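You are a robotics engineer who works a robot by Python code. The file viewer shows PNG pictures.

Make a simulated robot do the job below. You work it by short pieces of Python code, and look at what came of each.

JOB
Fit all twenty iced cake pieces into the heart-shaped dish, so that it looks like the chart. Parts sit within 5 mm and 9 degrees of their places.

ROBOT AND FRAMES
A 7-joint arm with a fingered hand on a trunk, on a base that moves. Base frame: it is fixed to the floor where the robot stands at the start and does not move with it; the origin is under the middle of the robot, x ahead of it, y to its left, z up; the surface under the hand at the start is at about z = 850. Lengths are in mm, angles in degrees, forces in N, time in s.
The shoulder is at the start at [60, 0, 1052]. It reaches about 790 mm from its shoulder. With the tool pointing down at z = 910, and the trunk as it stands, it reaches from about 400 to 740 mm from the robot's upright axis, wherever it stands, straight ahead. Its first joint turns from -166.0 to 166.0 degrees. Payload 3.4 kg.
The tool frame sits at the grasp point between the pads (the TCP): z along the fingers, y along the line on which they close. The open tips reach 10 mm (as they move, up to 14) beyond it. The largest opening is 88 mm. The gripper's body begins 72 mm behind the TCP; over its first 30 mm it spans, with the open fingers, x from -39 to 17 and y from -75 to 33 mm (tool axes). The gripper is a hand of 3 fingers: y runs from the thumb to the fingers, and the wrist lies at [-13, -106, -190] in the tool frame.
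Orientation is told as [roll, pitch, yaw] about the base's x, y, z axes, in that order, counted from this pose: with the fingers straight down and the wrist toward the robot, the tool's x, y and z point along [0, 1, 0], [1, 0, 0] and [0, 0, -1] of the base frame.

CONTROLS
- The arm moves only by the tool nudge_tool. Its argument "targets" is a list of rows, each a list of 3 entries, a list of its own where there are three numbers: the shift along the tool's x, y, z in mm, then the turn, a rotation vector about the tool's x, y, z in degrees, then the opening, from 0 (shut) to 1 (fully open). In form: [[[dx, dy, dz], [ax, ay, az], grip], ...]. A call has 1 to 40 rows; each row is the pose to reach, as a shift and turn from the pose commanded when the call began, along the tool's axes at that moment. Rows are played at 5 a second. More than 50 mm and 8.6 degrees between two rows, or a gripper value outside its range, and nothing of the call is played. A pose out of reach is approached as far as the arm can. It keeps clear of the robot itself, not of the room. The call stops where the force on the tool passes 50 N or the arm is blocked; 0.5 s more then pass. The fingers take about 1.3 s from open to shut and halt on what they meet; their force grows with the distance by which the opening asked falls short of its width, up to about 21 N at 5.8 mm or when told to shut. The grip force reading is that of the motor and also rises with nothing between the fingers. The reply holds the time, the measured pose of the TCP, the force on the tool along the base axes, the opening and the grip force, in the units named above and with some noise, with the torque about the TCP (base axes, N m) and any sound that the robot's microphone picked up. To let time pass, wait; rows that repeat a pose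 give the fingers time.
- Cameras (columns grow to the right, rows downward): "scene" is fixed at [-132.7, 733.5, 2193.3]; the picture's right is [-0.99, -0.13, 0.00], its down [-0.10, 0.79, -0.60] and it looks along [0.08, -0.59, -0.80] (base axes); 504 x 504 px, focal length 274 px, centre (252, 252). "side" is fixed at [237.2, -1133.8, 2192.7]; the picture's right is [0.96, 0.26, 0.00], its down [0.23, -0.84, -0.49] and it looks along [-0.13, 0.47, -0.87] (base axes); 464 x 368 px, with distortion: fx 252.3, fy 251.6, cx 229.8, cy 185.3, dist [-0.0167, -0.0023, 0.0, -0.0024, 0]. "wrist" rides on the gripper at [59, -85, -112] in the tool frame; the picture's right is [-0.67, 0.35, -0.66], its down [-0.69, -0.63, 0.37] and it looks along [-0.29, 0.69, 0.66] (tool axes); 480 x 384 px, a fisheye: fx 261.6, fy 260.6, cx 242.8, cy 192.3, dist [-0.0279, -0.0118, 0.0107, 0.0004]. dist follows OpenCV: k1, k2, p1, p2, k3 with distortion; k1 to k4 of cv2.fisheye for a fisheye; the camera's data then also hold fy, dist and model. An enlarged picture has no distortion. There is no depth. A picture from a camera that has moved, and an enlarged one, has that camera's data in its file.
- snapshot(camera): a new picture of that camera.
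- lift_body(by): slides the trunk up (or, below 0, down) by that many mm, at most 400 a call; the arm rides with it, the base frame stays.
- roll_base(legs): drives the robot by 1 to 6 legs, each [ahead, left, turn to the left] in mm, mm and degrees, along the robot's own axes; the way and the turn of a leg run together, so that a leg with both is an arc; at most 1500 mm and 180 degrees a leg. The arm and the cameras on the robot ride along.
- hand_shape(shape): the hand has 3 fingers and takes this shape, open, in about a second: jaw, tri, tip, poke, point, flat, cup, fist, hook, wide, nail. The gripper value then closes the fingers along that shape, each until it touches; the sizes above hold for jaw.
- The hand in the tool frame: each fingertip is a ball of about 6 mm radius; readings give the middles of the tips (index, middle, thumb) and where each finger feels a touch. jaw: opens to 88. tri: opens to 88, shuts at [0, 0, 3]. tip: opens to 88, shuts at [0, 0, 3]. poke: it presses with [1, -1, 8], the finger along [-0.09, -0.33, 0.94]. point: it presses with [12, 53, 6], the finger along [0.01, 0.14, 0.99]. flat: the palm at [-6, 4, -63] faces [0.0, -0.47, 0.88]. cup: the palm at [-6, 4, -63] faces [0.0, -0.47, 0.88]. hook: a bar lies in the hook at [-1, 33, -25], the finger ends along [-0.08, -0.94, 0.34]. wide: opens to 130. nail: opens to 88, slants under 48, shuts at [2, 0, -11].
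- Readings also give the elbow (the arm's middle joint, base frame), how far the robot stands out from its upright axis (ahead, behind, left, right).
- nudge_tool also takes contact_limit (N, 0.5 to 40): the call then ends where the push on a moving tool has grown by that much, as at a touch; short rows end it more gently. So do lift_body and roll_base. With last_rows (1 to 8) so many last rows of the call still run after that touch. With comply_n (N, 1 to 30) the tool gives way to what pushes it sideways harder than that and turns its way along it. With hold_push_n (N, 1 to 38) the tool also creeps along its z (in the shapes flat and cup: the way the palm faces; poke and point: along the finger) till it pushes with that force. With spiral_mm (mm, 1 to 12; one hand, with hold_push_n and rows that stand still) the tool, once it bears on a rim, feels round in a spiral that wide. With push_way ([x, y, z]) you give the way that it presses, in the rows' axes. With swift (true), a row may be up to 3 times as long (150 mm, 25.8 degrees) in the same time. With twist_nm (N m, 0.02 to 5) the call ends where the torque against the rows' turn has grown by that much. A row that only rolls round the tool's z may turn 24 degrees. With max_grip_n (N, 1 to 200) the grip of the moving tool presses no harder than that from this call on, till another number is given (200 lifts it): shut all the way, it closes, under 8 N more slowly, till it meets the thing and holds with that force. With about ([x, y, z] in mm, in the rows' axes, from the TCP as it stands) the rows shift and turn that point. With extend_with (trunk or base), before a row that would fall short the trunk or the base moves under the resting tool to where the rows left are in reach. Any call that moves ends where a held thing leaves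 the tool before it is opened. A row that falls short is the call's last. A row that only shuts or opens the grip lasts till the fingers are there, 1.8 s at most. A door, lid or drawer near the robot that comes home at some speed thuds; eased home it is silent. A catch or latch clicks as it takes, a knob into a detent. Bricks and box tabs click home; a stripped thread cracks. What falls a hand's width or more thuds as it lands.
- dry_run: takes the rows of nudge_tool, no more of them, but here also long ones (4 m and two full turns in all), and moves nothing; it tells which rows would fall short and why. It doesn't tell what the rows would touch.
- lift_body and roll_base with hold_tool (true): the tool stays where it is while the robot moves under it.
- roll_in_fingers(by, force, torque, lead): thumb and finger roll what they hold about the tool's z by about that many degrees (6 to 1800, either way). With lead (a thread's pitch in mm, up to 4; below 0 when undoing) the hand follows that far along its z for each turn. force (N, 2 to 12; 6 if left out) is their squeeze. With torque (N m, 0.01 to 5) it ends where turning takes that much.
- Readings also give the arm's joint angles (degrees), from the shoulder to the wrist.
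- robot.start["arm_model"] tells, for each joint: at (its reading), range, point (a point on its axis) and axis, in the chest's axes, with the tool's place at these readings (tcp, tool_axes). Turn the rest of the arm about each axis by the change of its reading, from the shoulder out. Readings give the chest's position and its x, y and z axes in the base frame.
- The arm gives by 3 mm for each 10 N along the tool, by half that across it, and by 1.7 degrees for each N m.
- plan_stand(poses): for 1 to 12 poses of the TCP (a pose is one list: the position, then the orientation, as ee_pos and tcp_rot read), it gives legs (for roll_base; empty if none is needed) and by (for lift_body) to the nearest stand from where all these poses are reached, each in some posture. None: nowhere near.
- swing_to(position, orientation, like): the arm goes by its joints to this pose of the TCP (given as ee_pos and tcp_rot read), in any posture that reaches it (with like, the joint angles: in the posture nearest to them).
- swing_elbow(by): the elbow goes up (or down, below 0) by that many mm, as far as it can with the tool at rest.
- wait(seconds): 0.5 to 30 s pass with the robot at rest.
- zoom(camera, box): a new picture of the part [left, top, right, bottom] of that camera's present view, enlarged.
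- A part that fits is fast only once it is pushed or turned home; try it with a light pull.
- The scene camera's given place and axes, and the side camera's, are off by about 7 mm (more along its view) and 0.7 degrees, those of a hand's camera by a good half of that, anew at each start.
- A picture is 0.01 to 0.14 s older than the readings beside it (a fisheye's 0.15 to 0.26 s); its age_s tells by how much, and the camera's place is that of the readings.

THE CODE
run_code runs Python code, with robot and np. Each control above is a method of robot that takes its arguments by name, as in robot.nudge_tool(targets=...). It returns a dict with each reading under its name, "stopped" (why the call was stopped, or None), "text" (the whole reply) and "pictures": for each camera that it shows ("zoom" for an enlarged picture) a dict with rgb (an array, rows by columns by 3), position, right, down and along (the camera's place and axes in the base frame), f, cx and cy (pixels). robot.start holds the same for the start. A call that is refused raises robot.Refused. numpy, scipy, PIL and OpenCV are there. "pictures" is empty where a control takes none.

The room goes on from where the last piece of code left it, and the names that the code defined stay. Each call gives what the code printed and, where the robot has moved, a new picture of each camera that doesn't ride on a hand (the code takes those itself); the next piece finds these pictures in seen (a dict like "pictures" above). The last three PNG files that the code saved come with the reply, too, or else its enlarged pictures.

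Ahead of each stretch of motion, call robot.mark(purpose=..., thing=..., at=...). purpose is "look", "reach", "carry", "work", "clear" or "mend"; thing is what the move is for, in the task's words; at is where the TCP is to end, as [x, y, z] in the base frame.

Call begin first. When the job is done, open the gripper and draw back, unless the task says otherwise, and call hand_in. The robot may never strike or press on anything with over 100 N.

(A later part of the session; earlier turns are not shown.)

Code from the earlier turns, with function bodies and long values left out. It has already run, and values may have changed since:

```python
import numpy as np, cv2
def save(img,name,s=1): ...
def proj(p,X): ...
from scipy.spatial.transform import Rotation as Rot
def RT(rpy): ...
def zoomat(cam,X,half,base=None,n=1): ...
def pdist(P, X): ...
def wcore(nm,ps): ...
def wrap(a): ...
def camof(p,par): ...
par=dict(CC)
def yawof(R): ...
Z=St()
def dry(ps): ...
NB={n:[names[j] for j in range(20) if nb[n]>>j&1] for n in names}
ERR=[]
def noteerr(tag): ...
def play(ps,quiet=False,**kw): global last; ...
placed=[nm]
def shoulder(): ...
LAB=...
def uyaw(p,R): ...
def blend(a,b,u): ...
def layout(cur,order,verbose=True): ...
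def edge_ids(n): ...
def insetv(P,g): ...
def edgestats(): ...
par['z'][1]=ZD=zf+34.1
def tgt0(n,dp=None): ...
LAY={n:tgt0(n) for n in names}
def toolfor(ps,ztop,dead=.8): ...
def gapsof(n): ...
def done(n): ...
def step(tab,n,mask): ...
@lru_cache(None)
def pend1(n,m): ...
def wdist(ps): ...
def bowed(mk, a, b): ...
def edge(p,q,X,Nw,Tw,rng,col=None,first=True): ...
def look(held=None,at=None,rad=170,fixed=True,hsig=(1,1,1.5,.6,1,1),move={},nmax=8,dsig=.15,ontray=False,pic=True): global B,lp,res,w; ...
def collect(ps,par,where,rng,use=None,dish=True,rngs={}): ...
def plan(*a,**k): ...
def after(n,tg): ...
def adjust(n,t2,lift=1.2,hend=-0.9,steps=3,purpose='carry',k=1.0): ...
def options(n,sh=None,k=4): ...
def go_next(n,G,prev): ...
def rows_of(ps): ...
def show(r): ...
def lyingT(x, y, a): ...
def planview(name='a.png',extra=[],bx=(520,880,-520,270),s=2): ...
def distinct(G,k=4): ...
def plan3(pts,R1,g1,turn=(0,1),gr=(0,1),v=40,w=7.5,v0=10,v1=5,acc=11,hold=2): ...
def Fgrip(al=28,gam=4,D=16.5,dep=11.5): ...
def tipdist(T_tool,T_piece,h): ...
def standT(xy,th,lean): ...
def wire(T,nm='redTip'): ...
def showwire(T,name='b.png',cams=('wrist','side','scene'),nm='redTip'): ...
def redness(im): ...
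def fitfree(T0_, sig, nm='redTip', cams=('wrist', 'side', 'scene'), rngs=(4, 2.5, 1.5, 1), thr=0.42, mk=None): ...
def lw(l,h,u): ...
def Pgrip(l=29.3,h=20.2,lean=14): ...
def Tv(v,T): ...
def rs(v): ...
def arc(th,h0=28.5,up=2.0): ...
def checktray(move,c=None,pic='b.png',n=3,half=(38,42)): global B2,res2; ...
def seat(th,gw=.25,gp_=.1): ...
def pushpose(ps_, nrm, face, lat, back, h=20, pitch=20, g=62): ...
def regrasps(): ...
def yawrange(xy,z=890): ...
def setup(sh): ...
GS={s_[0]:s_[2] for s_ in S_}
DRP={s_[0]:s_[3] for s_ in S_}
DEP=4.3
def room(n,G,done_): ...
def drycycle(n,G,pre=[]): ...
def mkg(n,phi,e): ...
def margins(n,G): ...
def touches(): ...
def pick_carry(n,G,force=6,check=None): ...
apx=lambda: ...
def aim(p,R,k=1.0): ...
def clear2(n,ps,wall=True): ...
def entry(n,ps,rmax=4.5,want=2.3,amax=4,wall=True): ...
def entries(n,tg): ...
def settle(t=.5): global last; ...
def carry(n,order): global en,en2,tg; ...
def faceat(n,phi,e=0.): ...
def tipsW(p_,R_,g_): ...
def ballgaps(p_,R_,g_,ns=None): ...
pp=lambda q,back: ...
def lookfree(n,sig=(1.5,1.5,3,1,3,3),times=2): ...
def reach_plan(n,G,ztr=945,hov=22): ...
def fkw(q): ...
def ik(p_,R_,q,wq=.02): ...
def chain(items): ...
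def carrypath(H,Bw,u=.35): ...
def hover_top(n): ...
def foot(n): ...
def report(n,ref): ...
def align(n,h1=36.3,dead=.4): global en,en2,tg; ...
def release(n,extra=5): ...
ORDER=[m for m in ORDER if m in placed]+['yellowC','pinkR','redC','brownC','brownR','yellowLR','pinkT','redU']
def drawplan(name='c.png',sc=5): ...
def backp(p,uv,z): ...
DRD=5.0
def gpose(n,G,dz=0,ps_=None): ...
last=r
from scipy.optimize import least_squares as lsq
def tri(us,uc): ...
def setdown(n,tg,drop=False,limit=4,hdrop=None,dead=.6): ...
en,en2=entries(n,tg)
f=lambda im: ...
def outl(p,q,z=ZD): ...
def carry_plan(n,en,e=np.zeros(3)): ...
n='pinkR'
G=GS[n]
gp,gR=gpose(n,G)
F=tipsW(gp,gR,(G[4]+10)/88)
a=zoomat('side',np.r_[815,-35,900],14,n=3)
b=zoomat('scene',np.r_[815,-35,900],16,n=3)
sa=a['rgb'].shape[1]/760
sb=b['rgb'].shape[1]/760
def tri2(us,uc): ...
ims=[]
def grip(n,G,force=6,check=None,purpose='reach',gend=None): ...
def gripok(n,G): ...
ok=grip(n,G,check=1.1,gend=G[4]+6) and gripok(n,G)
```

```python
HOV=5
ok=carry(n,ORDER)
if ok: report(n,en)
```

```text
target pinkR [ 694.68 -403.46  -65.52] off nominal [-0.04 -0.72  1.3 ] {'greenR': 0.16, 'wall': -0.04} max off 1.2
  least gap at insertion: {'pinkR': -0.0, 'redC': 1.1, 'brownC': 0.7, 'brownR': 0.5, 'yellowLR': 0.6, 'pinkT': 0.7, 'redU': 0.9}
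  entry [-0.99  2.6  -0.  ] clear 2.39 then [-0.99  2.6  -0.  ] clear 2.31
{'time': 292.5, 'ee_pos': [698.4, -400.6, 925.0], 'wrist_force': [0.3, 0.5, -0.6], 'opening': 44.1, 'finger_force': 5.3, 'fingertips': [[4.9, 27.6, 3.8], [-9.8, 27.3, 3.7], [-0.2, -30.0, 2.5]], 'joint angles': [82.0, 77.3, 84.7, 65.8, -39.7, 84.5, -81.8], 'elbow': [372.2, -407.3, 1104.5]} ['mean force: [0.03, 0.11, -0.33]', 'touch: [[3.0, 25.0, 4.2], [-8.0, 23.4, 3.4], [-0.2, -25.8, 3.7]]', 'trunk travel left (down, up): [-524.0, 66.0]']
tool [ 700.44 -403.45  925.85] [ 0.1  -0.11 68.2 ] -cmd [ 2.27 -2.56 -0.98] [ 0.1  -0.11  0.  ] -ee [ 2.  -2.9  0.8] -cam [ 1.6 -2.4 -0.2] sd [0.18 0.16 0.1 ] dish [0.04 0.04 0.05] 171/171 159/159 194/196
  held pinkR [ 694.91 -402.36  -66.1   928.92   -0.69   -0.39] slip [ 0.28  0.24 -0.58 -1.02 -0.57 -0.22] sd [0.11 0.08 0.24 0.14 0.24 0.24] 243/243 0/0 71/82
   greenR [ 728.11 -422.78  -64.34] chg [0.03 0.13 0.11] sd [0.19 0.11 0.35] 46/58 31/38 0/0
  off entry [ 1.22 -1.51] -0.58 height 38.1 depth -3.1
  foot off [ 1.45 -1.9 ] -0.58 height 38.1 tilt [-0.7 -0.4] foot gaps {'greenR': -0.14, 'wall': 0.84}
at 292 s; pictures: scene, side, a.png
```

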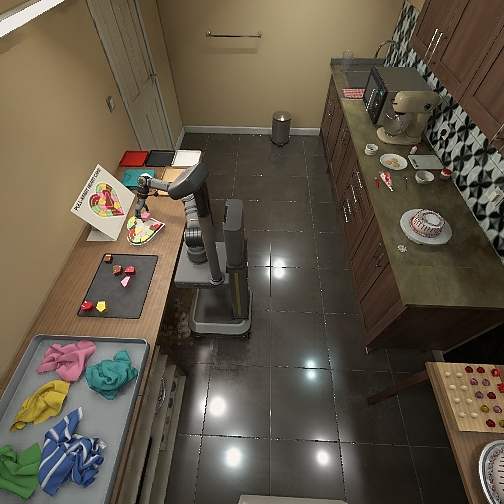

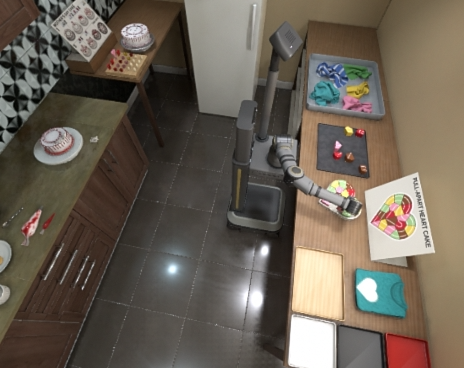

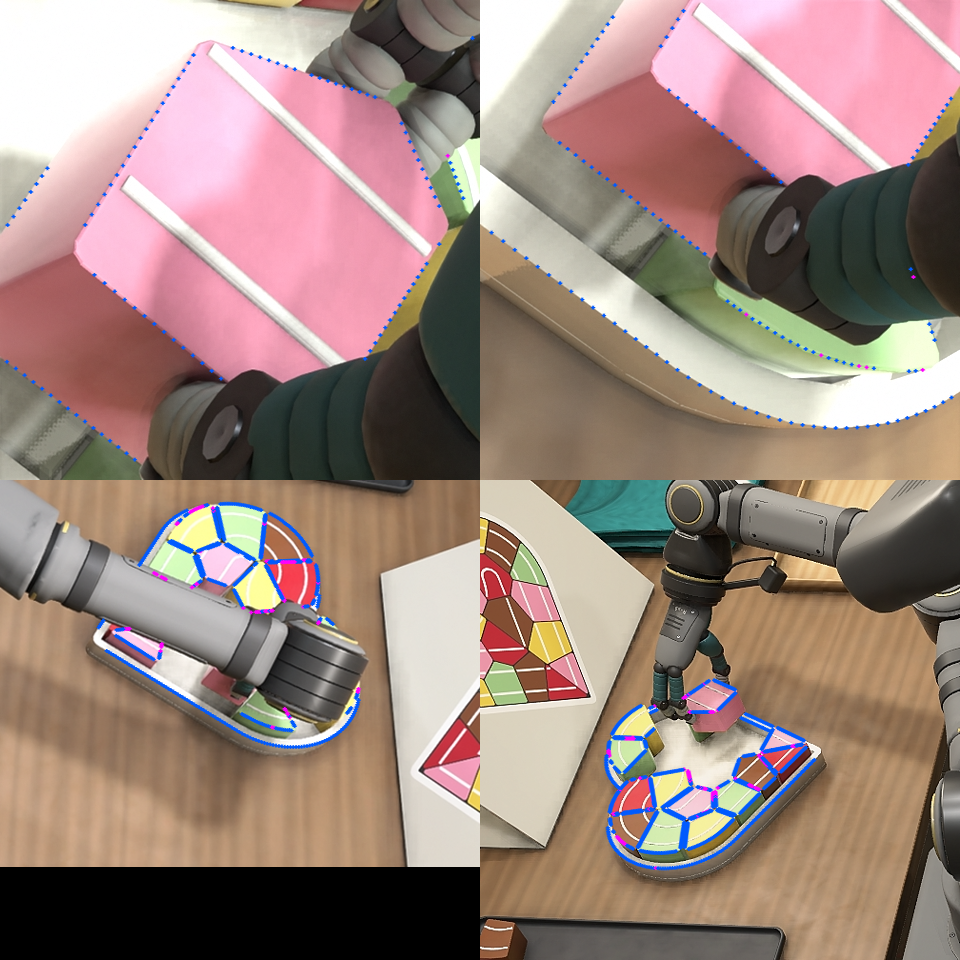

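```python
def aim(p,R,k=1.0):
    e,er=ERR[-1][3],ERR[-1][4];tag=ERR[-1][0];e0=np.array([1.4,-.6,-.3]) if tag=='pickhover' else np.array([1.5,-2.1,.3]);e=e0+(e-e0)*(.6 if tag in ('hover','pickhover') else 1)
    return p-k*e,Rot.from_rotvec(-np.radians(er)*k*.6).as_matrix()@R
tg=layout(n,ORDER,False);en,en2=entries(n,tg)
r=setdown(n,tg);report(n,tg)
```

```text
target pinkR [ 694.7  -403.32  -65.49] off nominal [-0.07 -0.73  1.28] {'greenR': 0.15, 'wall': -0.05} max off 1.2
  entry [-0.93  2.59 -0.01] clear 2.31 then [-0.93  2.59 -0.01] clear 2.31
{'time': 295.9, 'ee_pos': [697.2, -402.5, 887.0], 'wrist_force': [-0.3, 0.3, 0.6], 'opening': 44.1, 'finger_force': 6.1, 'fingertips': [[4.9, 27.6, 3.8], [-9.8, 27.3, 3.7], [-0.2, -30.0, 2.5]], 'joint angles': [82.2, 80.3, 81.8, 67.1, -41.0, 81.2, -84.3], 'elbow': [374.6, -410.7, 1089.3]} ['mean force: [0.25, -0.19, 0.27]', 'touch: [[3.3, 24.6, 3.7], [-8.5, 24.3, 3.7], [0.8, -25.0, 2.9]]', 'trunk travel left (down, up): [-524.0, 66.0]']
tool [ 698.62 -403.47  887.29] [ 0.1  -0.06 68.71] -cmd [ 0.35 -1.5  -0.26] [-0.09  0.1  -0.1 ] -ee [ 1.4 -1.   0.3] -cam [ 0.  -0.7  0. ] sd [0.15 0.12 0.09] dish [ 0.03 -0.07  0.01] 128/133 148/149 191/191
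  held pinkR [ 693.13 -402.64  -65.26  890.96   -0.49    0.27] slip [ 0.04 -0.21  0.32  0.6   0.24  0.65] sd [0.13 0.1  0.32 0.15 0.33 0.24] 134/135 0/0 79/83
   greenR [ 728.34 -422.65  -64.49] chg [ 0.23  0.12 -0.14] sd [0.24 0.15 0.54] 24/27 0/0 32/41
  off target [-1.58  0.68] 0.22 height 0.09 gaps {'greenR': 2.11, 'wall': -0.04}
  foot off [-1.73  0.4 ] 0.22 height 0.1 tilt [-0.5  0.3] foot gaps {'greenR': 2.09, 'wall': -0.36}
at 296 s; pictures: scene, side, a.png
```

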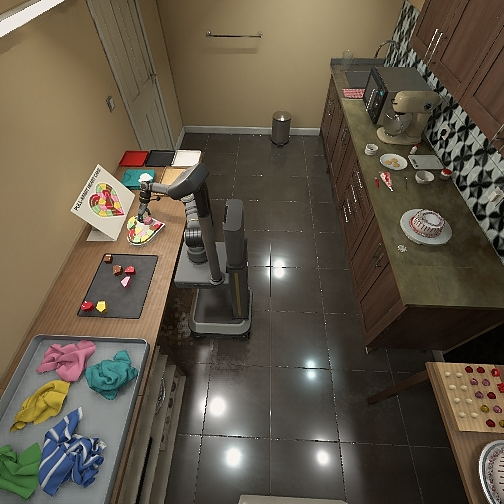

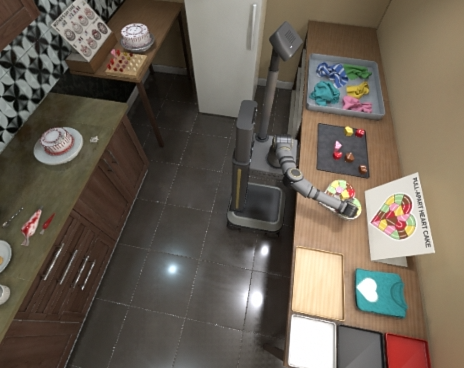

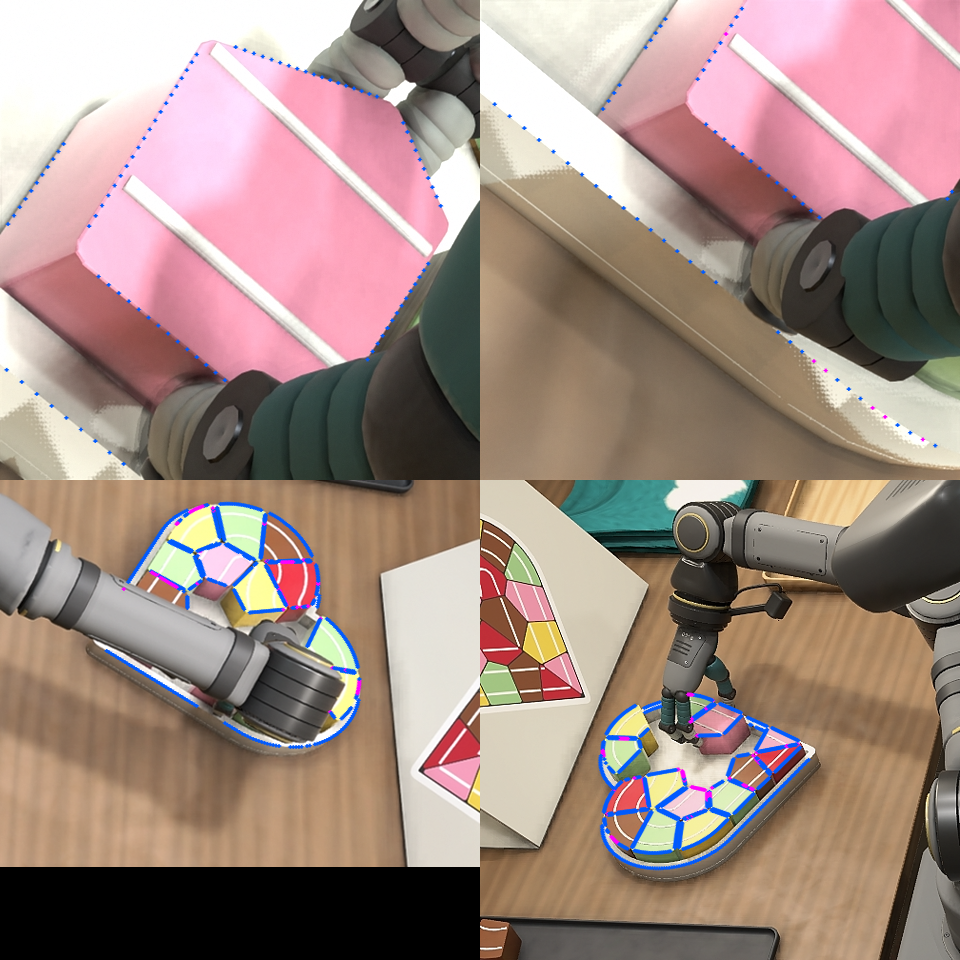

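```python
tg=layout(n,ORDER,False)
r=adjust(n,tg+[.1,.1,0],lift=1.0,hend=-.3);report(n,tg)
```

```text
target pinkR [ 694.76 -403.42  -65.6 ] off nominal [-0.04 -0.77  1.16] {'greenR': 0.18, 'wall': -0.04} max off 1.2
{'time': 297.2, 'ee_pos': [699.8, -402.8, 886.8], 'wrist_force': [0.5, 0.1, 1.8], 'opening': 44.7, 'finger_force': 6.1, 'fingertips': [[4.9, 27.6, 3.8], [-8.7, 26.6, 3.1], [-0.5, -30.1, 2.1]], 'joint angles': [81.7, 80.5, 81.7, 66.2, -40.9, 81.4, -84.6], 'elbow': [376.5, -408.5, 1091.9]} ['mean force: [0.52, 0.13, 0.46]', 'touch: [[3.6, 25.2, 3.7], [-6.6, 24.1, 3.6], [0.7, -24.3, 2.1]]', 'trunk travel left (down, up): [-524.0, 66.0]']
tool [ 700.71 -404.09  887.44] [ 0.15 -0.07 68.75] -cmd [ 0.7  -1.41  0.28] [-0.01  0.05  0.31] -ee [ 0.9 -1.3  0.6] -cam [-0.  -2.9  1.3] sd [0.15 0.13 0.09] dish [ 0.01 -0.01  0.02] 129/135 138/152 192/192
  held pinkR [ 694.79 -403.01  -65.62  890.98   -0.23   -0.67] slip [-0.42  0.25 -0.39 -0.14  0.23 -0.97] sd [0.13 0.1  0.31 0.15 0.34 0.26] 134/136 0/0 69/84
   greenR [ 728.71 -422.77  -64.46] chg [ 0.37 -0.12  0.03] sd [0.19 0.16 0.57] 35/42 0/0 34/42
  off target [-0.07  0.31] -0.02 height 0.11 gaps {'greenR': 0.73, 'wall': 0.33}
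  foot off [0.41 0.27] -0.02 height 0.1 tilt [-0.2 -0.7] foot gaps {'greenR': 0.34, 'wall': 0.35}
at 297 s; pictures: scene, side, a.png
```

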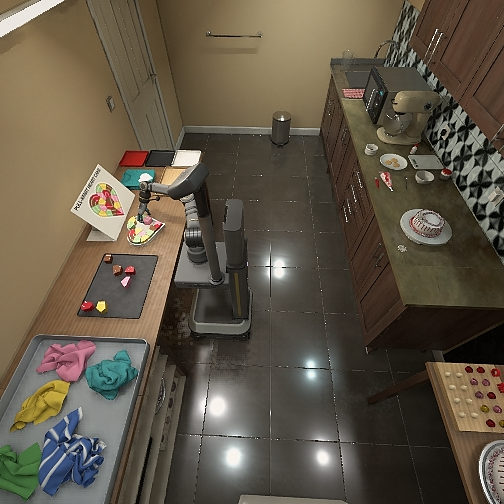

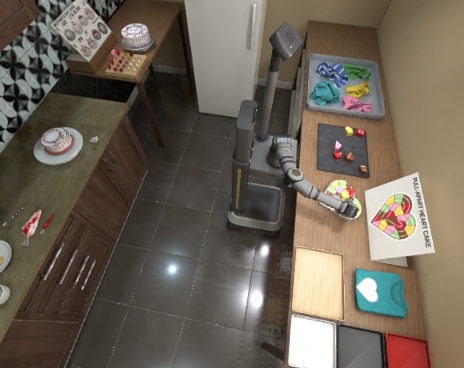

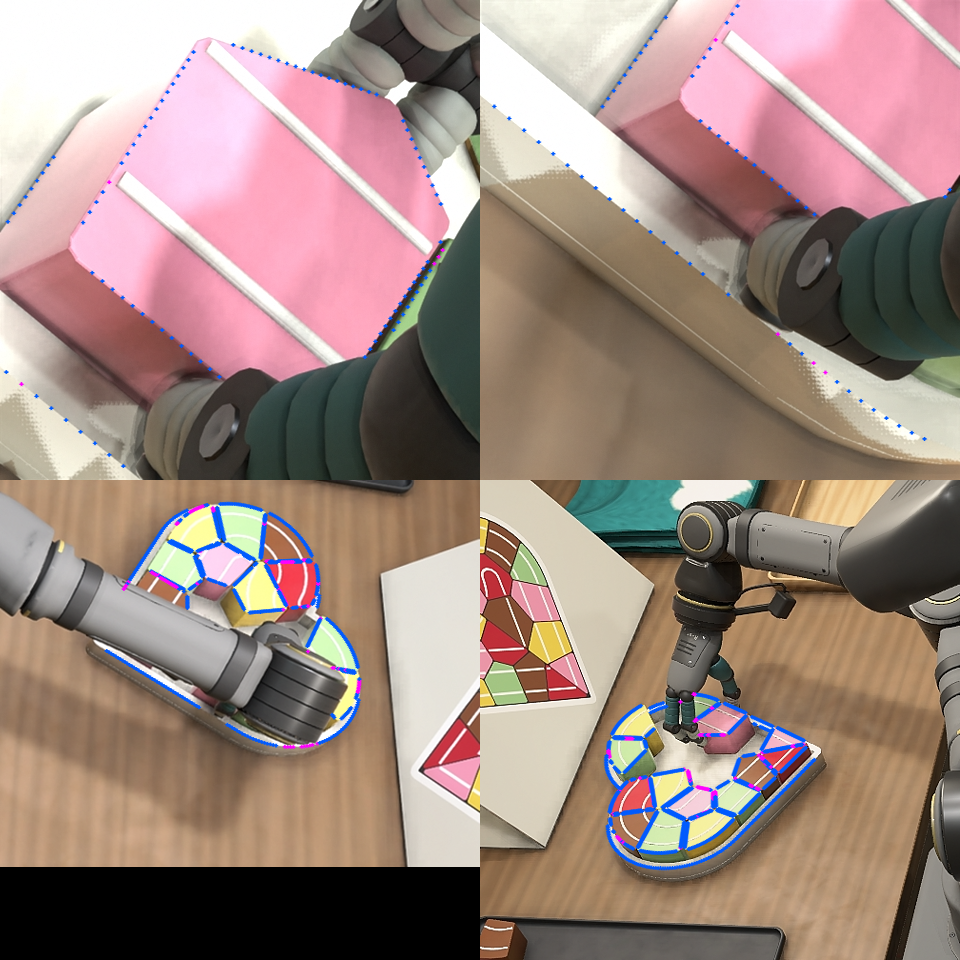

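```python
done(n);prev=n
base=[m for m in ORDER if m in placed]
for o in (['redC','brownC','brownR','yellowLR','pinkT','redU'],['brownC','redC','brownR','yellowLR','pinkT','redU'],['brownC','redC','brownR','yellowLR','redU','pinkT']):
    print(o);layout(o[0],base+o)
print(chain([(m,GS[m]) for m in ['brownC']]));print(chain([(m,GS[m]) for m in ['redC']]))
for m in ('brownC',):
    for phi,e_ in ((278,1),(278,0),(278,-1),(98,0),(98,-2),(98,-4)):
        g=mkg(m,phi,e_);print(g.round(1),margins(m,g),room(m,g,placed))
```

```text
['redC', 'brownC', 'brownR', 'yellowLR', 'pinkT', 'redU']
target redC [ 673.35 -324.78  -67.61] off nominal [-0.3   0.83 -0.87] {'yellowC': 1.94, 'pinkCL': 1.07, 'greenLL': 1.01, 'brownLL': 1.82} max off 1.2
  least gap at insertion: {'redC': 1.0, 'brownC': 0.7, 'brownR': 0.5, 'yellowLR': 0.5, 'pinkT': 0.6, 'redU': 0.9}
['brownC', 'redC', 'brownR', 'yellowLR', 'pinkT', 'redU']
target brownC [ 691.86 -356.76  -67.17] off nominal [-0.46  0.31 -0.43] {'yellowC': 1.83, 'pinkR': 1.34} max off 0.6
  least gap at insertion: {'brownC': 1.3, 'redC': 1.0, 'brownR': 0.5, 'yellowLR': 0.5, 'pinkT': 0.7, 'redU': 0.9}
['brownC', 'redC', 'brownR', 'yellowLR', 'redU', 'pinkT']
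target brownC [ 692.02 -357.1   -67.  ] off nominal [-0.3  -0.03 -0.26] {'yellowC': 2.14, 'pinkR': 1.02} max off 0.5
  least gap at insertion: {'brownC': 1.0, 'redC': 1.2, 'brownR': 0.5, 'yellowLR': 0.5, 'redU': 1.0, 'pinkT': 0.8}
([6, 17], 'every row is in reach')
([6, 13], 'every row is in reach')
[  0.  278.    1.   -1.3  52.9  -0.6   2.5   2.5   3.2] [[-12.0, 6.0], [-12.0, 12.0], [-12.0, 4.0]] ({}, {'pinkR': 4.6})
[  0.  278.    0.   -1.3  53.   -0.6   2.5   2.5   3.2] [[-12.0, 7.0], [-11.0, 12.0], [-12.0, 5.0]] ({}, {'pinkR': 5.5})
[  0.  278.   -1.   -1.3  53.1  -0.6   2.5   2.5   3.2] [[-12.0, 8.0], [-10.0, 12.0], [-12.0, 6.0]] ({}, {})
[  0.   98.    0.    1.   52.1   2.1  -3.2 -33.1  -2.5] [[-10.0, 7.5], [0.0, 0.0], [-12.0, 12.0]] ({}, {'yellowC': 3.9})
[  0.   98.   -2.    0.6  51.2   3.5  -3.2 -43.3  -2.5] [[-8.0, 9.5], [-12.0, 1.0], [-10.0, 12.0]] ({}, {})
[  0.   98.   -4.    0.2  50.1   5.3  -3.2 -43.3  -2.5] [[-6.0, 11.5], [-12.0, 3.0], [-8.0, 12.0]] ({}, {})
at 297 s; pictures: scene, side
```

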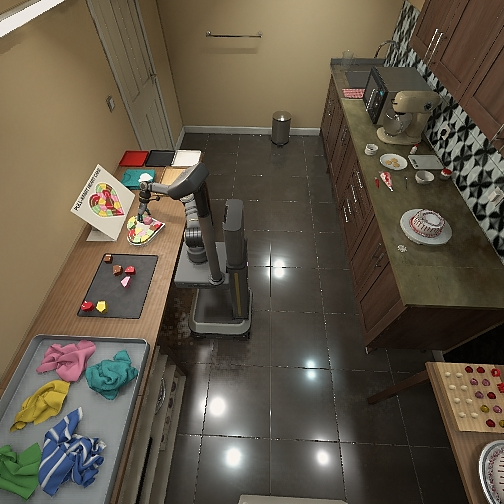

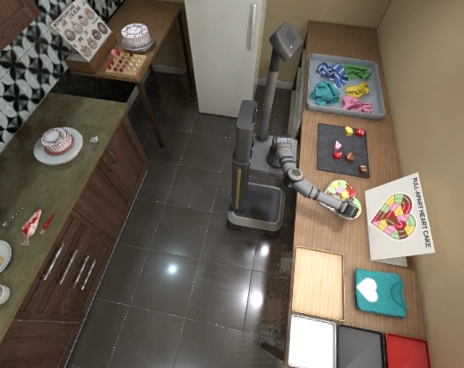

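```python
ORDER=base+['brownC','redC','brownR','yellowLR','pinkT','redU'];layout('brownC',ORDER)
WLO=345
def bowed(mk,a,b):
    ps=mk([]);d=wdist(ps);lo=min(WLO,d[0]-6,d[-1]-6);hi=max(560,d[0],d[-1])+2;sg=1 if d.min()<lo else -1
    for k in range(1,12):
        if d.min()>=lo and d.max()<=hi: break
        m=(a+b)/2;u=m[:2]-shoulder();u/=np.linalg.norm(u)
        ps=mk([m+np.r_[u*15*k*sg,0]]);d=wdist(ps)
    return ps
n='brownC';G=GS[n]=mkg(n,278,0.)
ps=reach_plan(n,G);print(len(ps),wdist(ps).round());print(robot.dry_run(targets=rows_of(ps))['text'])
ok=go_next(n,G,prev);print(ok)
```

```text
target brownC [ 691.86 -356.76  -67.17] off nominal [-0.46  0.31 -0.43] {'yellowC': 1.83, 'pinkR': 1.34} max off 0.6
  least gap at insertion: {'brownC': 1.3, 'redC': 1.0, 'brownR': 0.5, 'yellowLR': 0.5, 'pinkT': 0.7, 'redU': 0.9}
17 [518. 520. 515. 503. 494. 488. 486. 488. 493. 502. 513. 522. 524. 523. 522. 522. 522.]
every row is in reach
fingertips at the last pose, as now bent (base frame): [[710.0, 5.0, 902.0], [722.0, 12.0, 903.0], [747.0, -40.0, 904.0]]
{'time': 302.4, 'ee_pos': [729.6, -15.1, 905.6], 'wrist_force': [-0.1, 0.7, -1.2], 'opening': 61.9, 'finger_force': 0.0, 'fingertips': [[4.5, 37.1, 3.2], [-9.8, 36.9, 3.1], [0.3, -37.7, 2.9]], 'joint angles': [31.8, 78.8, 82.9, 64.3, -39.9, 87.4, -89.1], 'elbow': [530.6, -250.2, 1098.6]} ['mean force: [0.04, 0.09, 0.08]', 'trunk travel left (down, up): [-524.0, 66.0]']
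tool [731.47 -15.02 905.44] [ -0.2    0.06 124.06] -cmd [ 1.54 -0.9  -1.12] [-0.2   0.06 -0.08] -ee [ 1.9  0.1 -0.2] -cam [ 0.2 -0.5 -0.2] sd [0.28 0.29 0.21] dish [ 0.03 -0.01 -0.02] 0/0 17/17 113/115
   brownC [731.26 -13.54 206.25] chg [-0.23  0.22  0.11] sd [0.13 0.16 0.32] 108/109 0/0 38/48
dish [-0.06  0.05 -0.02]
   greenR [ 728.42 -423.04  -64.5 ] chg [-0.29 -0.27 -0.04] sd [0.23 0.2  0.62] 54 92% clear 0.16 off [ 0.  -0.2  2.3]
   pinkR [ 694.77 -403.36  -65.41] chg [-0.02 -0.35  0.21] sd [0.19 0.17 0.69] 85 78% clear -0.03 off [-0.  -0.7  1.4]
{'greenR': 0.55, 'wall': -0.03}
True
at 302 s; pictures: scene, side, a.png, b.png
```

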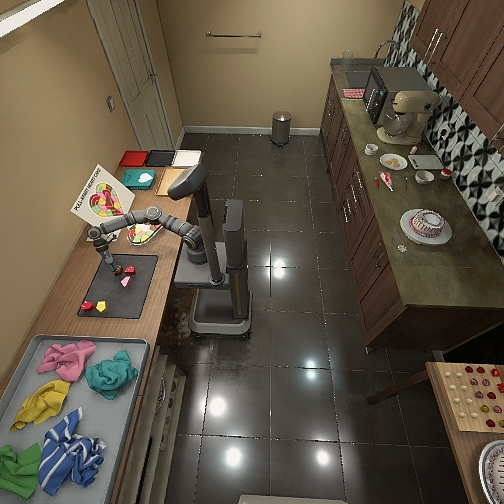

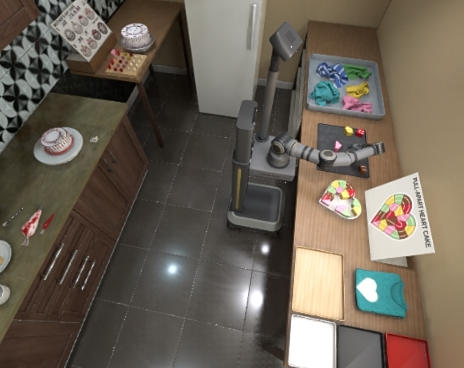

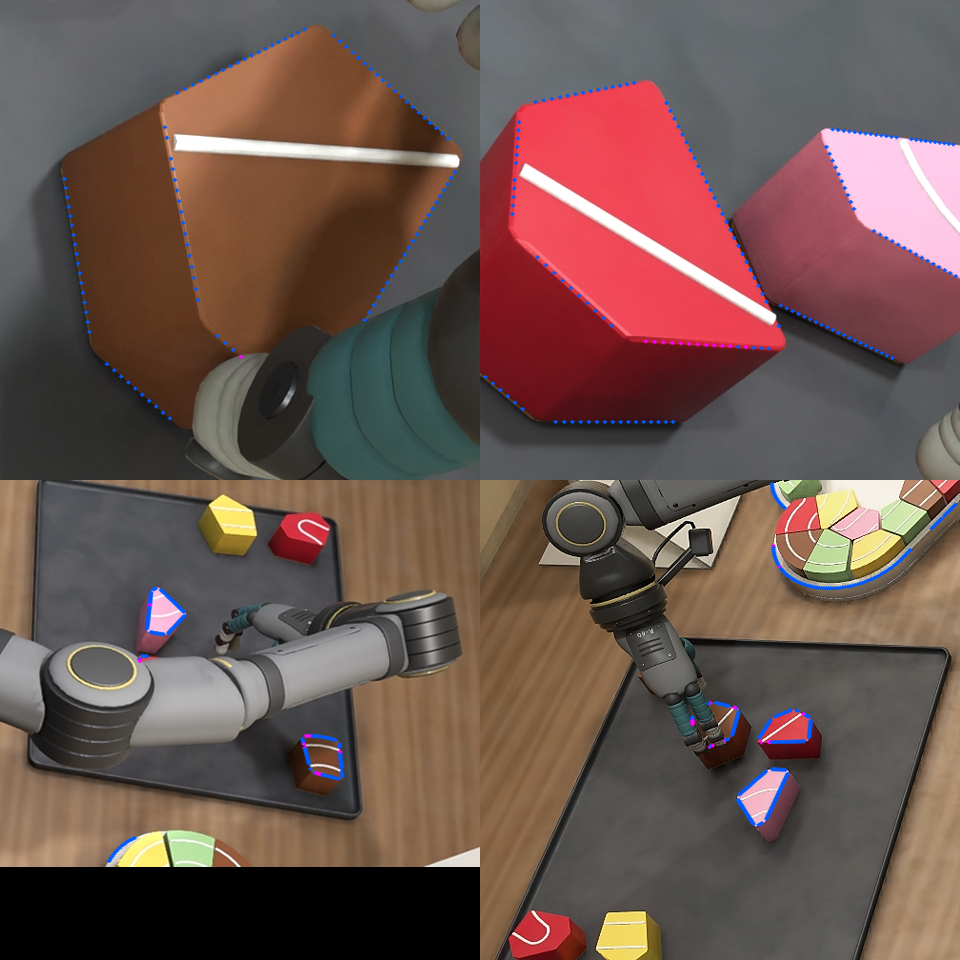

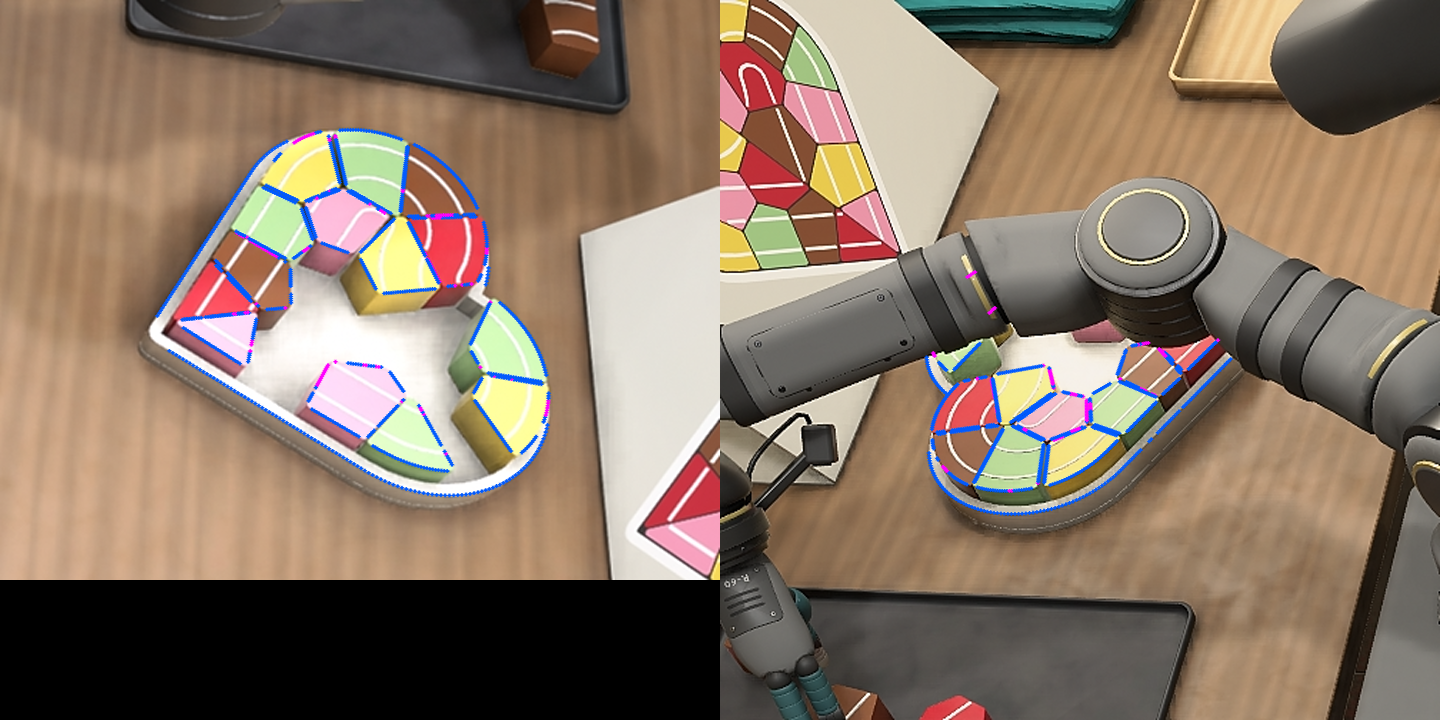

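```python
DEP0=DEP;DEP=5.5
ok=grip(n,G) and gripok(n,G);DEP=DEP0;print(ok)
HOV=7
tg=layout(n,ORDER);en,en2=entries(n,tg)
hp,hR=toolfor(en,hover_top(n));hR=RT([0,0,yawof(hR)]);hp=hp-np.array([1.2,-2.3,.5])
a,b=np.r_[Z.p[:2],Z.p[2]+62],np.r_[hp[:2],hp[2]+30];dy=uyaw(hp,hR)-uyaw(Z.p,Z.R)
ps=bowed(lambda m:plan([a]+m+[b,hp],hR,0.0,dyaw=dy,turn=(6,8),w=8.45,v0=3,v1=3,acc=6),a,b)
print(dy,len(ps),wdist(ps).round())
for p_,R_,g_ in ps[:8]+ps[8:-8:4]+ps[-8:]: print(p_.round(),round(yawof(R_)),end='; ')
```

```text
{'time': 305.2, 'ee_pos': [731.3, -14.5, 885.4], 'wrist_force': [-0.1, -0.9, -0.1], 'opening': 49.6, 'finger_force': 5.7, 'fingertips': [[5.0, 29.7, 2.1], [-9.1, 29.7, 2.5], [0.7, -31.9, 2.3]], 'joint angles': [31.7, 81.7, 83.0, 64.6, -42.5, 86.4, -89.8], 'elbow': [531.0, -252.9, 1084.4]} ['mean force: [0.12, -0.08, 0.29]', 'touch: [[4.5, 25.0, 3.8], [-9.2, 25.2, 3.2], [-0.6, -28.1, 3.3]]', 'trunk travel left (down, up): [-524.0, 66.0]']
tool [731.38 -13.72 884.1 ] [ -0.08   0.02 124.64] -cmd [ 1.36 -0.6  -0.05] [-0.2   0.05  0.34] -ee [ 0.1  0.8 -1.3] -cam [ 1.2  0.  -1.3] sd [0.27 0.28 0.24] dish [ 0.05 -0.01 -0.01] 0/0 17/17 100/101
   brownC [731.61 -14.17 207.47 888.66  -0.75   0.66] chg [ 0.35 -0.63  1.22 -0.2  -0.75  0.66] sd [0.15 0.17 0.41 0.16 0.26 0.36] 138/176 13/15 32/39
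  err [ 1.36 -0.6  -0.05] in hand [ 0.1 -0.5 -4.6] planned [-0.   1.3 -5.5] turn -0.8
  touches 3 width 0.8
True
target brownC [ 691.86 -356.78  -67.16] off nominal [-0.49  0.35 -0.37] {'yellowC': 1.84, 'pinkR': 1.6} max off 0.7
  least gap at insertion: {'brownC': 1.6, 'redC': 1.1, 'brownR': 0.5, 'yellowLR': 0.5, 'pinkT': 0.7, 'redU': 1.0}
  entry [ 4.31  1.22 -0.09] clear 2.30 then [ 4.31  1.22 -0.09] clear 2.30
-274.37255901662013 38 [520. 512. 500. 486. 471. 456. 441. 426. 412. 398. 386. 375. 365. 357. 351. 348. 346. 346. 348. 352. 358. 365. 374. 385. 396. 408. 421. 434. 447. 460. 474. 487. 500.
 510. 513. 513. 513. 513.]
[730. -13. 891.] 124; [730. -13. 903.] 119; [730. -14. 919.] 111; [730. -22. 932.] 102; [730. -33. 939.] 94; [729. -45. 944.] 86; [729. -57. 946.] 77; [729. -69. 948.] 69; [729. -80. 948.] 61; [ 728. -123.  950.] 27; [ 727. -163.  951.] -6; [ 723. -203.  953.] -39; [ 716. -244.  954.] -72; [ 707. -288.  956.] -106; [ 702. -313.  957.] -122; [ 700. -327.  957.] -131; [ 697. -342.  955.] -139; [ 695. -353.  944.] -147; [ 694. -353.  933.] -150; [ 694. -353.  928.] -150; [ 694. -353.  928.] -150; [ 694. -353.  928.] -150;
at 305 s; pictures: scene, side, a.png
```

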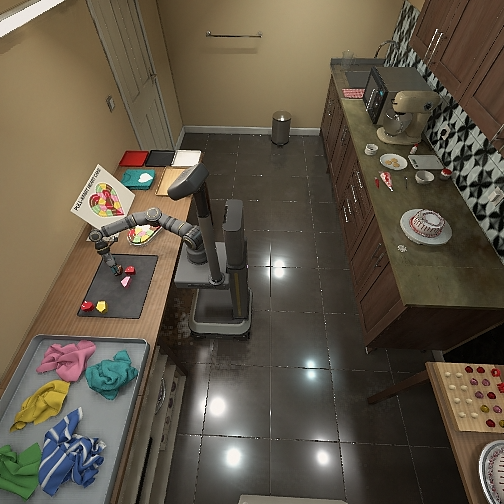

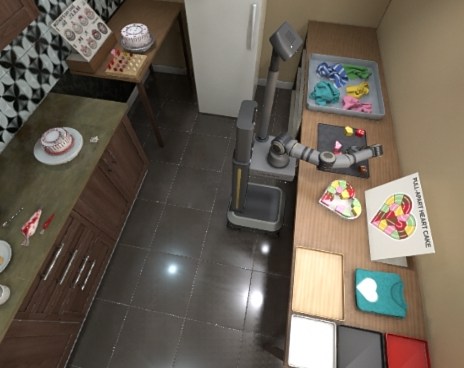

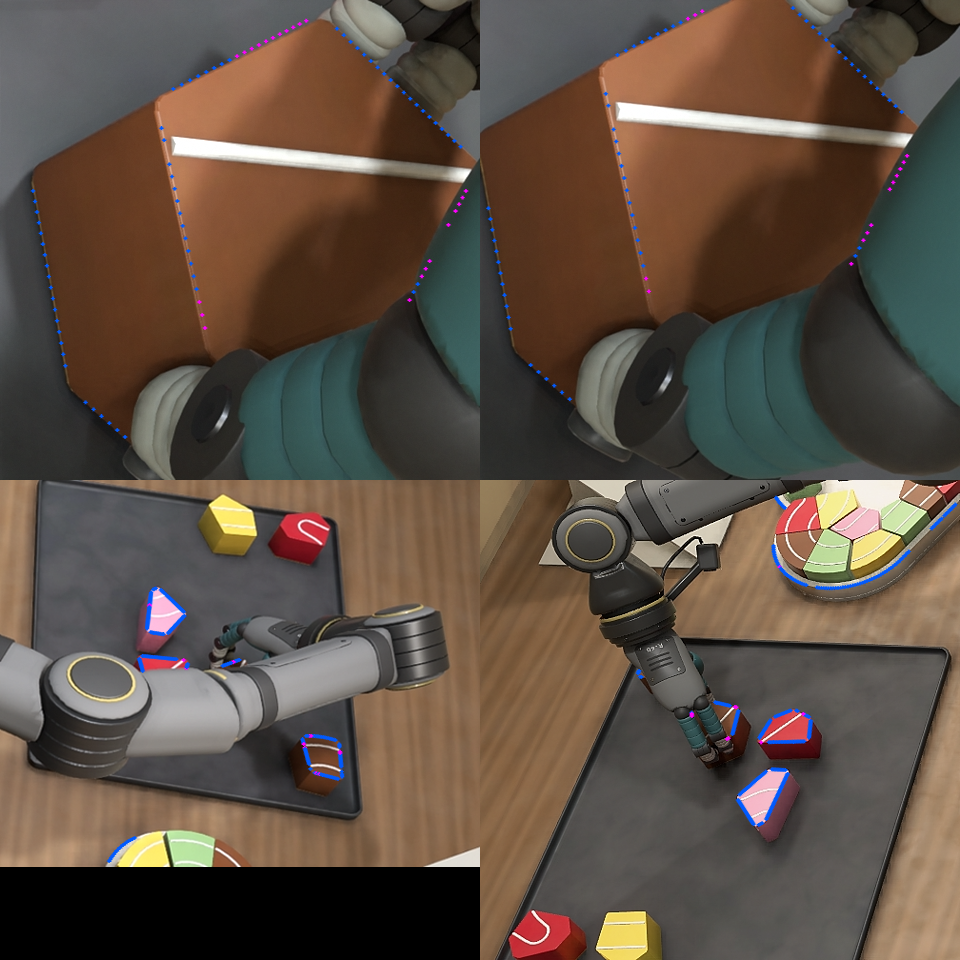

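```python
low=toolfor(tg,ZD);d=dry(ps+[(low[0],ps[-1][1],0.0)]);print(d)
def fly(n,ps,low):
    robot.mark(purpose='carry',thing=LAB[n],at=low[0].round().tolist())
    r=play(ps)
    if r['stopped']: return False
    look(n,hsig=(1.5,1.5,2.5,1,1.5,1.5),move={o:(.3,.3,.7) for o in NB[n] if o in placed});noteerr('hover')
    print('  off entry',(par[n][:2]-en[:2]).round(2),wrap(par[n][2]-en[2]).round(2),'height',round(par[n][3]-ZD,1),'depth',Z.inhand[2,3].round(1));report(n,en);return True
if 'every' in d: fly(n,ps,low)
```

```text
every row is in reach
{'time': 313.1, 'ee_pos': [692.9, -353.9, 927.7], 'wrist_force': [0.1, 0.5, 0.1], 'opening': 48.4, 'finger_force': 6.6, 'fingertips': [[5.8, 27.2, 3.0], [-9.1, 29.7, 2.5], [0.7, -31.9, 2.3]], 'joint angles': [31.4, 47.0, 21.0, 67.9, -37.3, 98.5, 146.9], 'elbow': [481.8, -250.3, 1204.7]} ['mean force: [0.06, -0.02, -0.25]', 'touch: [[4.5, 23.8, 2.1], [-11.0, 25.7, 3.1], [-1.0, -28.1, 3.1]]', 'trunk travel left (down, up): [-524.0, 66.0]']
tool [ 694.89 -355.56  928.39] [   0.2     0.23 -149.99] -cmd [ 0.49 -2.12  0.08] [0.2  0.23 0.09] -ee [ 2.  -1.7  0.7] -cam [ 0.3 -1.1 -1.9] sd [0.17 0.18 0.08] dish [-0.04 -0.08  0.01] 198/198 186/187 178/179
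  held brownC [ 694.51 -355.22  -65.8   932.47   -1.87   -1.92] slip [-0.83  0.14  1.36 -0.49 -1.01 -0.9 ] sd [0.11 0.13 0.41 0.12 0.38 0.24] 139/145 31/52 65/71
   yellowC [ 714.43 -301.11  -68.9 ] chg [-0.16  0.36 -0.15] sd [0.08 0.1  0.26] 139/147 0/0 80/92
   pinkR [ 694.81 -403.39  -65.46] chg [ 0.05 -0.03 -0.05] sd [0.1  0.12 0.33] 62/62 87/94 19/20
  off entry [-1.66  0.34] 1.45 height 41.6 depth -4.1
  foot off [-0.56 -0.74] 1.45 height 41.6 tilt [-1.9 -1.9] foot gaps {'yellowC': 2.62, 'pinkR': 2.0, 'wall': 41.21}
at 313 s; pictures: scene, side, a.png
```

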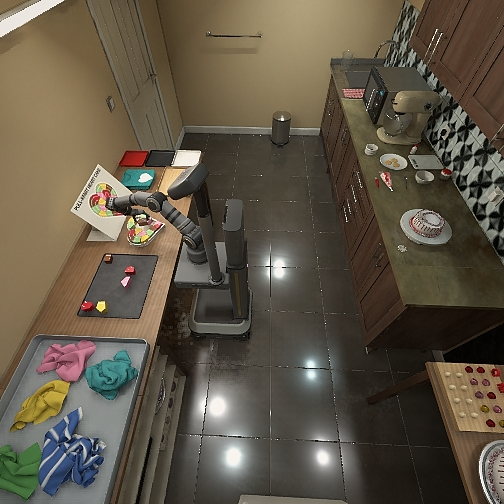

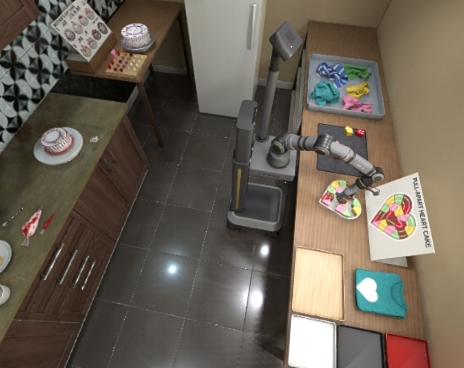

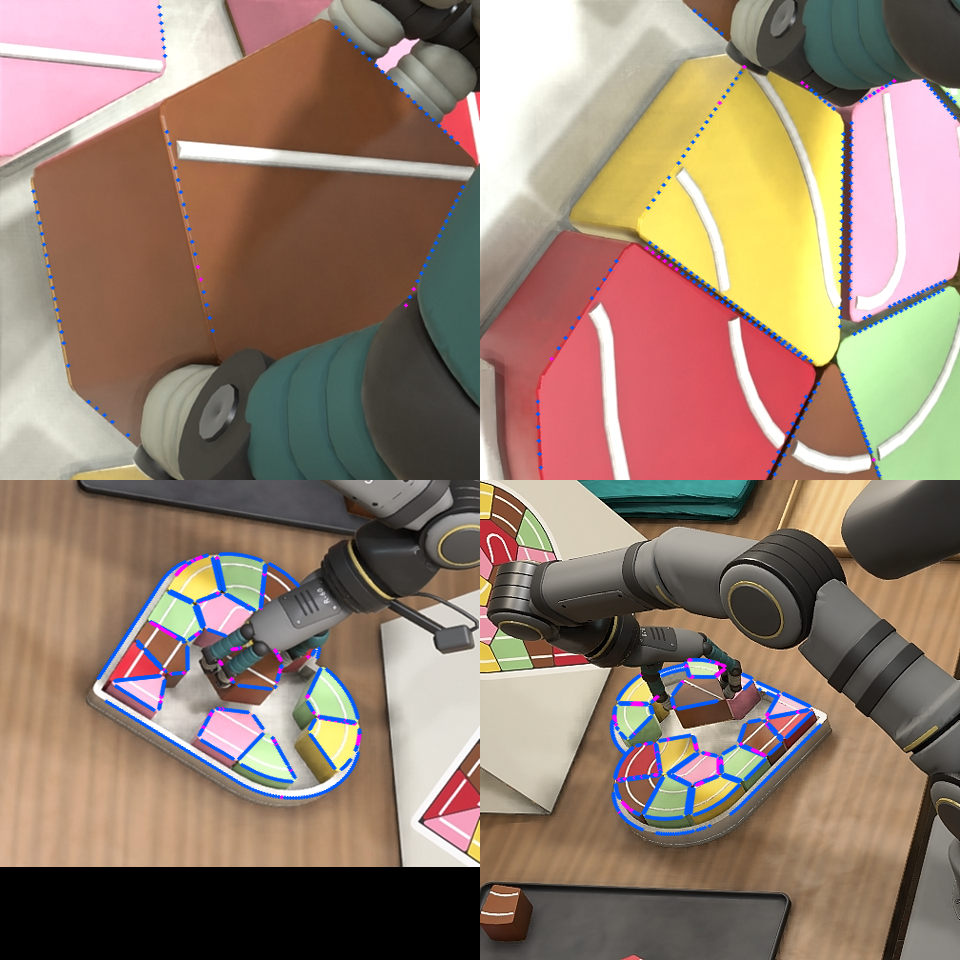

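```python
look(n,hsig=(1,1,2,1,1.5,1.5));noteerr('hover')
tg=layout(n,ORDER,False);en,en2=entries(n,tg)
r=setdown(n,tg,dead=.8);report(n,tg)
```

```text
tool [ 694.91 -355.57  928.41] [   0.16    0.21 -150.01] -cmd [ 0.51 -2.14  0.1 ] [0.16 0.21 0.06] -ee [ 2.  -1.7  0.7] -cam [ 0.3 -1.1 -1.9] sd [0.16 0.17 0.09] dish [-0.   -0.04  0.01] 203/203 185/186 178/179
  held brownC [ 694.52 -355.2   -65.7   932.47   -1.96   -1.91] slip [-0.02  0.03  0.12 -0.02 -0.11 -0.03] sd [0.11 0.13 0.41 0.12 0.38 0.25] 136/142 31/52 65/71
target brownC [ 691.72 -356.67  -67.21] off nominal [-0.58  0.54 -0.45] {'yellowC': 2.2, 'pinkR': 1.77} max off 0.9
  entry [2.46 0.83 0.  ] clear 2.30 then [2.46 0.83 0.  ] clear 2.30
{'time': 316.3, 'ee_pos': [691.6, -354.8, 885.4], 'wrist_force': [-0.4, -0.3, 1.0], 'opening': 48.1, 'finger_force': 5.9, 'fingertips': [[5.4, 27.8, 2.9], [-9.4, 28.8, 2.0], [-0.3, -32.6, 2.2]], 'joint angles': [32.6, 52.1, 22.1, 67.8, -38.1, 96.1, 149.1], 'elbow': [489.9, -262.3, 1187.4]} ['mean force: [0.43, 0.21, 0.67]', 'touch: [[5.5, 23.8, 2.8], [-10.3, 25.3, 3.5], [-0.3, -28.6, 1.5]]', 'trunk travel left (down, up): [-524.0, 66.0]']
tool [ 692.06 -356.59  886.67] [  -1.51   -0.15 -151.2 ] -cmd [ 0.96 -1.76  0.75] [0.31 0.23 0.36] -ee [ 0.5 -1.8  1.3] -cam [ 1.4 -1.9  0.3] sd [0.14 0.16 0.09] dish [-0.01  0.03 -0.  ] 47/47 185/185 149/150
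  held brownC [ 692.03 -356.36  -67.54  890.74   -1.81   -1.06] slip [ 0.27 -0.05 -0.65  0.01 -1.1  -0.31] sd [0.13 0.14 0.43 0.13 0.41 0.33] 86/88 31/51 47/71
   yellowC [ 714.31 -301.05  -69.08] chg [-0.1   0.03 -0.17] sd [0.08 0.11 0.28] 132/134 7/15 89/92
   pinkR [ 694.75 -403.56  -65.52] chg [-0.06 -0.17 -0.04] sd [0.11 0.1  0.37] 76/76 83/90 41/48
  off target [0.31 0.31] -0.32 height -0.12 gaps {'yellowC': 2.26, 'pinkR': 2.12}
  foot off [ 0.92 -0.73] -0.32 height -0.1 tilt [-1.8 -1.1] foot gaps {'yellowC': 3.45, 'pinkR': 1.02, 'wall': 39.2}
at 316 s; pictures: scene, side, a.png
```

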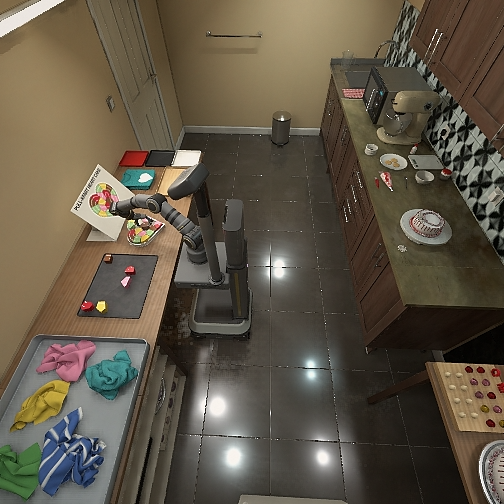

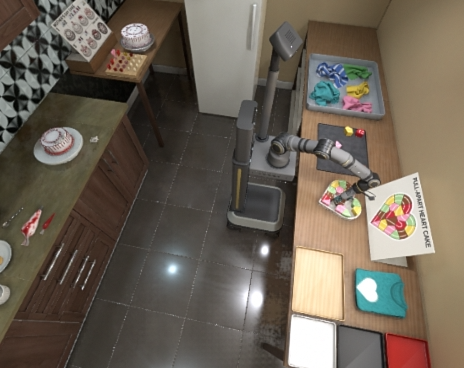

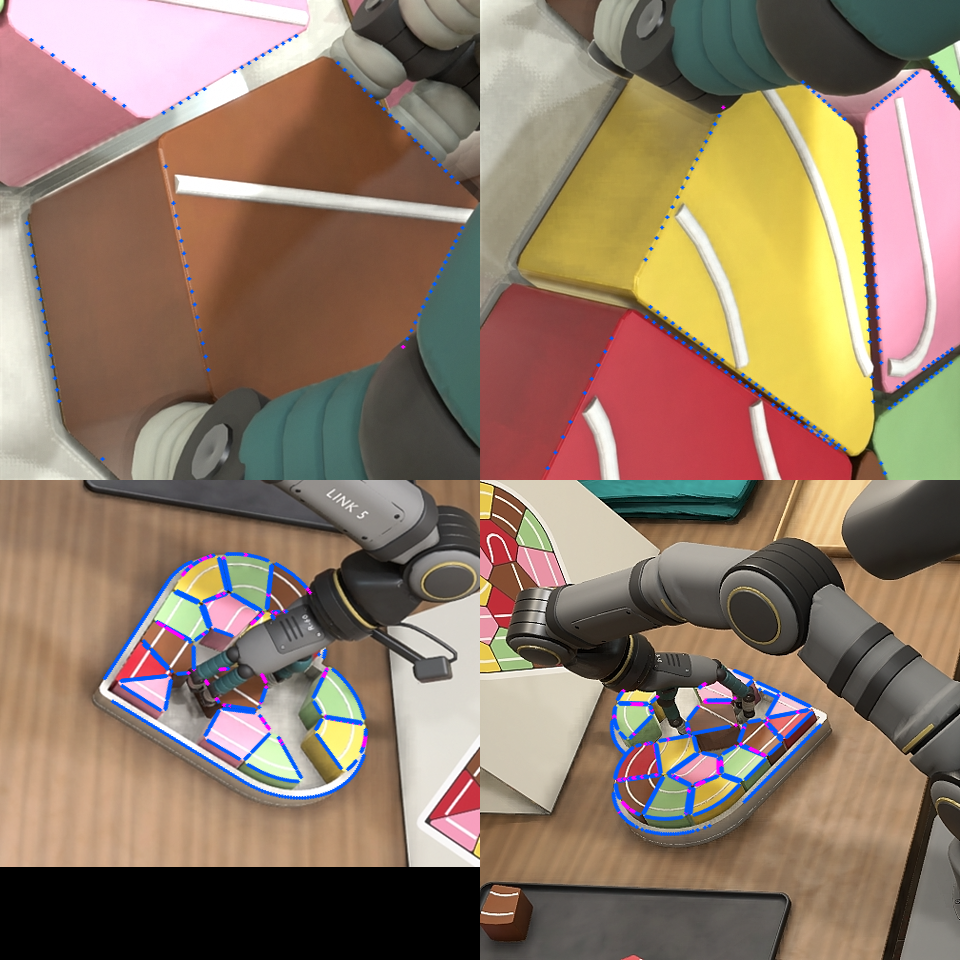

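```python
sv=par[n].copy();LAY0={k:v.copy() for k,v in LAY.items()}
for q in (foot(n),sv[:3],tg):
    par[n]=q.copy();placed.append(n);layout('redC',ORDER);placed.pop();par[n]=sv.copy()
LAY.update(LAY0)
```

```text
target redC [ 673.75 -325.36  -67.88] off nominal [ 0.12  0.36 -1.11] {'yellowC': 1.86, 'pinkCL': 1.86, 'greenLL': 1.65, 'brownLL': 2.13, 'brownC': 1.48} max off 0.4
  least gap at insertion: {'redC': 1.5, 'brownR': 0.3, 'yellowLR': 0.6, 'pinkT': 0.8, 'redU': 0.6}
target redC [ 673.49 -324.75  -67.78] off nominal [-0.14  0.97 -1.01] {'yellowC': 1.76, 'pinkCL': 1.28, 'greenLL': 1.07, 'brownLL': 1.92, 'brownC': 0.99} max off 1.0
  least gap at insertion: {'redC': 1.0, 'brownR': 0.5, 'yellowLR': 0.6, 'pinkT': 0.8, 'redU': 0.9}
target redC [ 673.5  -324.85  -67.59] off nominal [-0.12  0.87 -0.83] {'yellowC': 1.74, 'pinkCL': 1.34, 'greenLL': 1.18, 'brownLL': 1.92, 'brownC': 1.03} max off 0.9
  least gap at insertion: {'redC': 1.0, 'brownR': 0.5, 'yellowLR': 0.5, 'pinkT': 0.9, 'redU': 1.0}
at 316 s; pictures: none, as the robot has not moved
```

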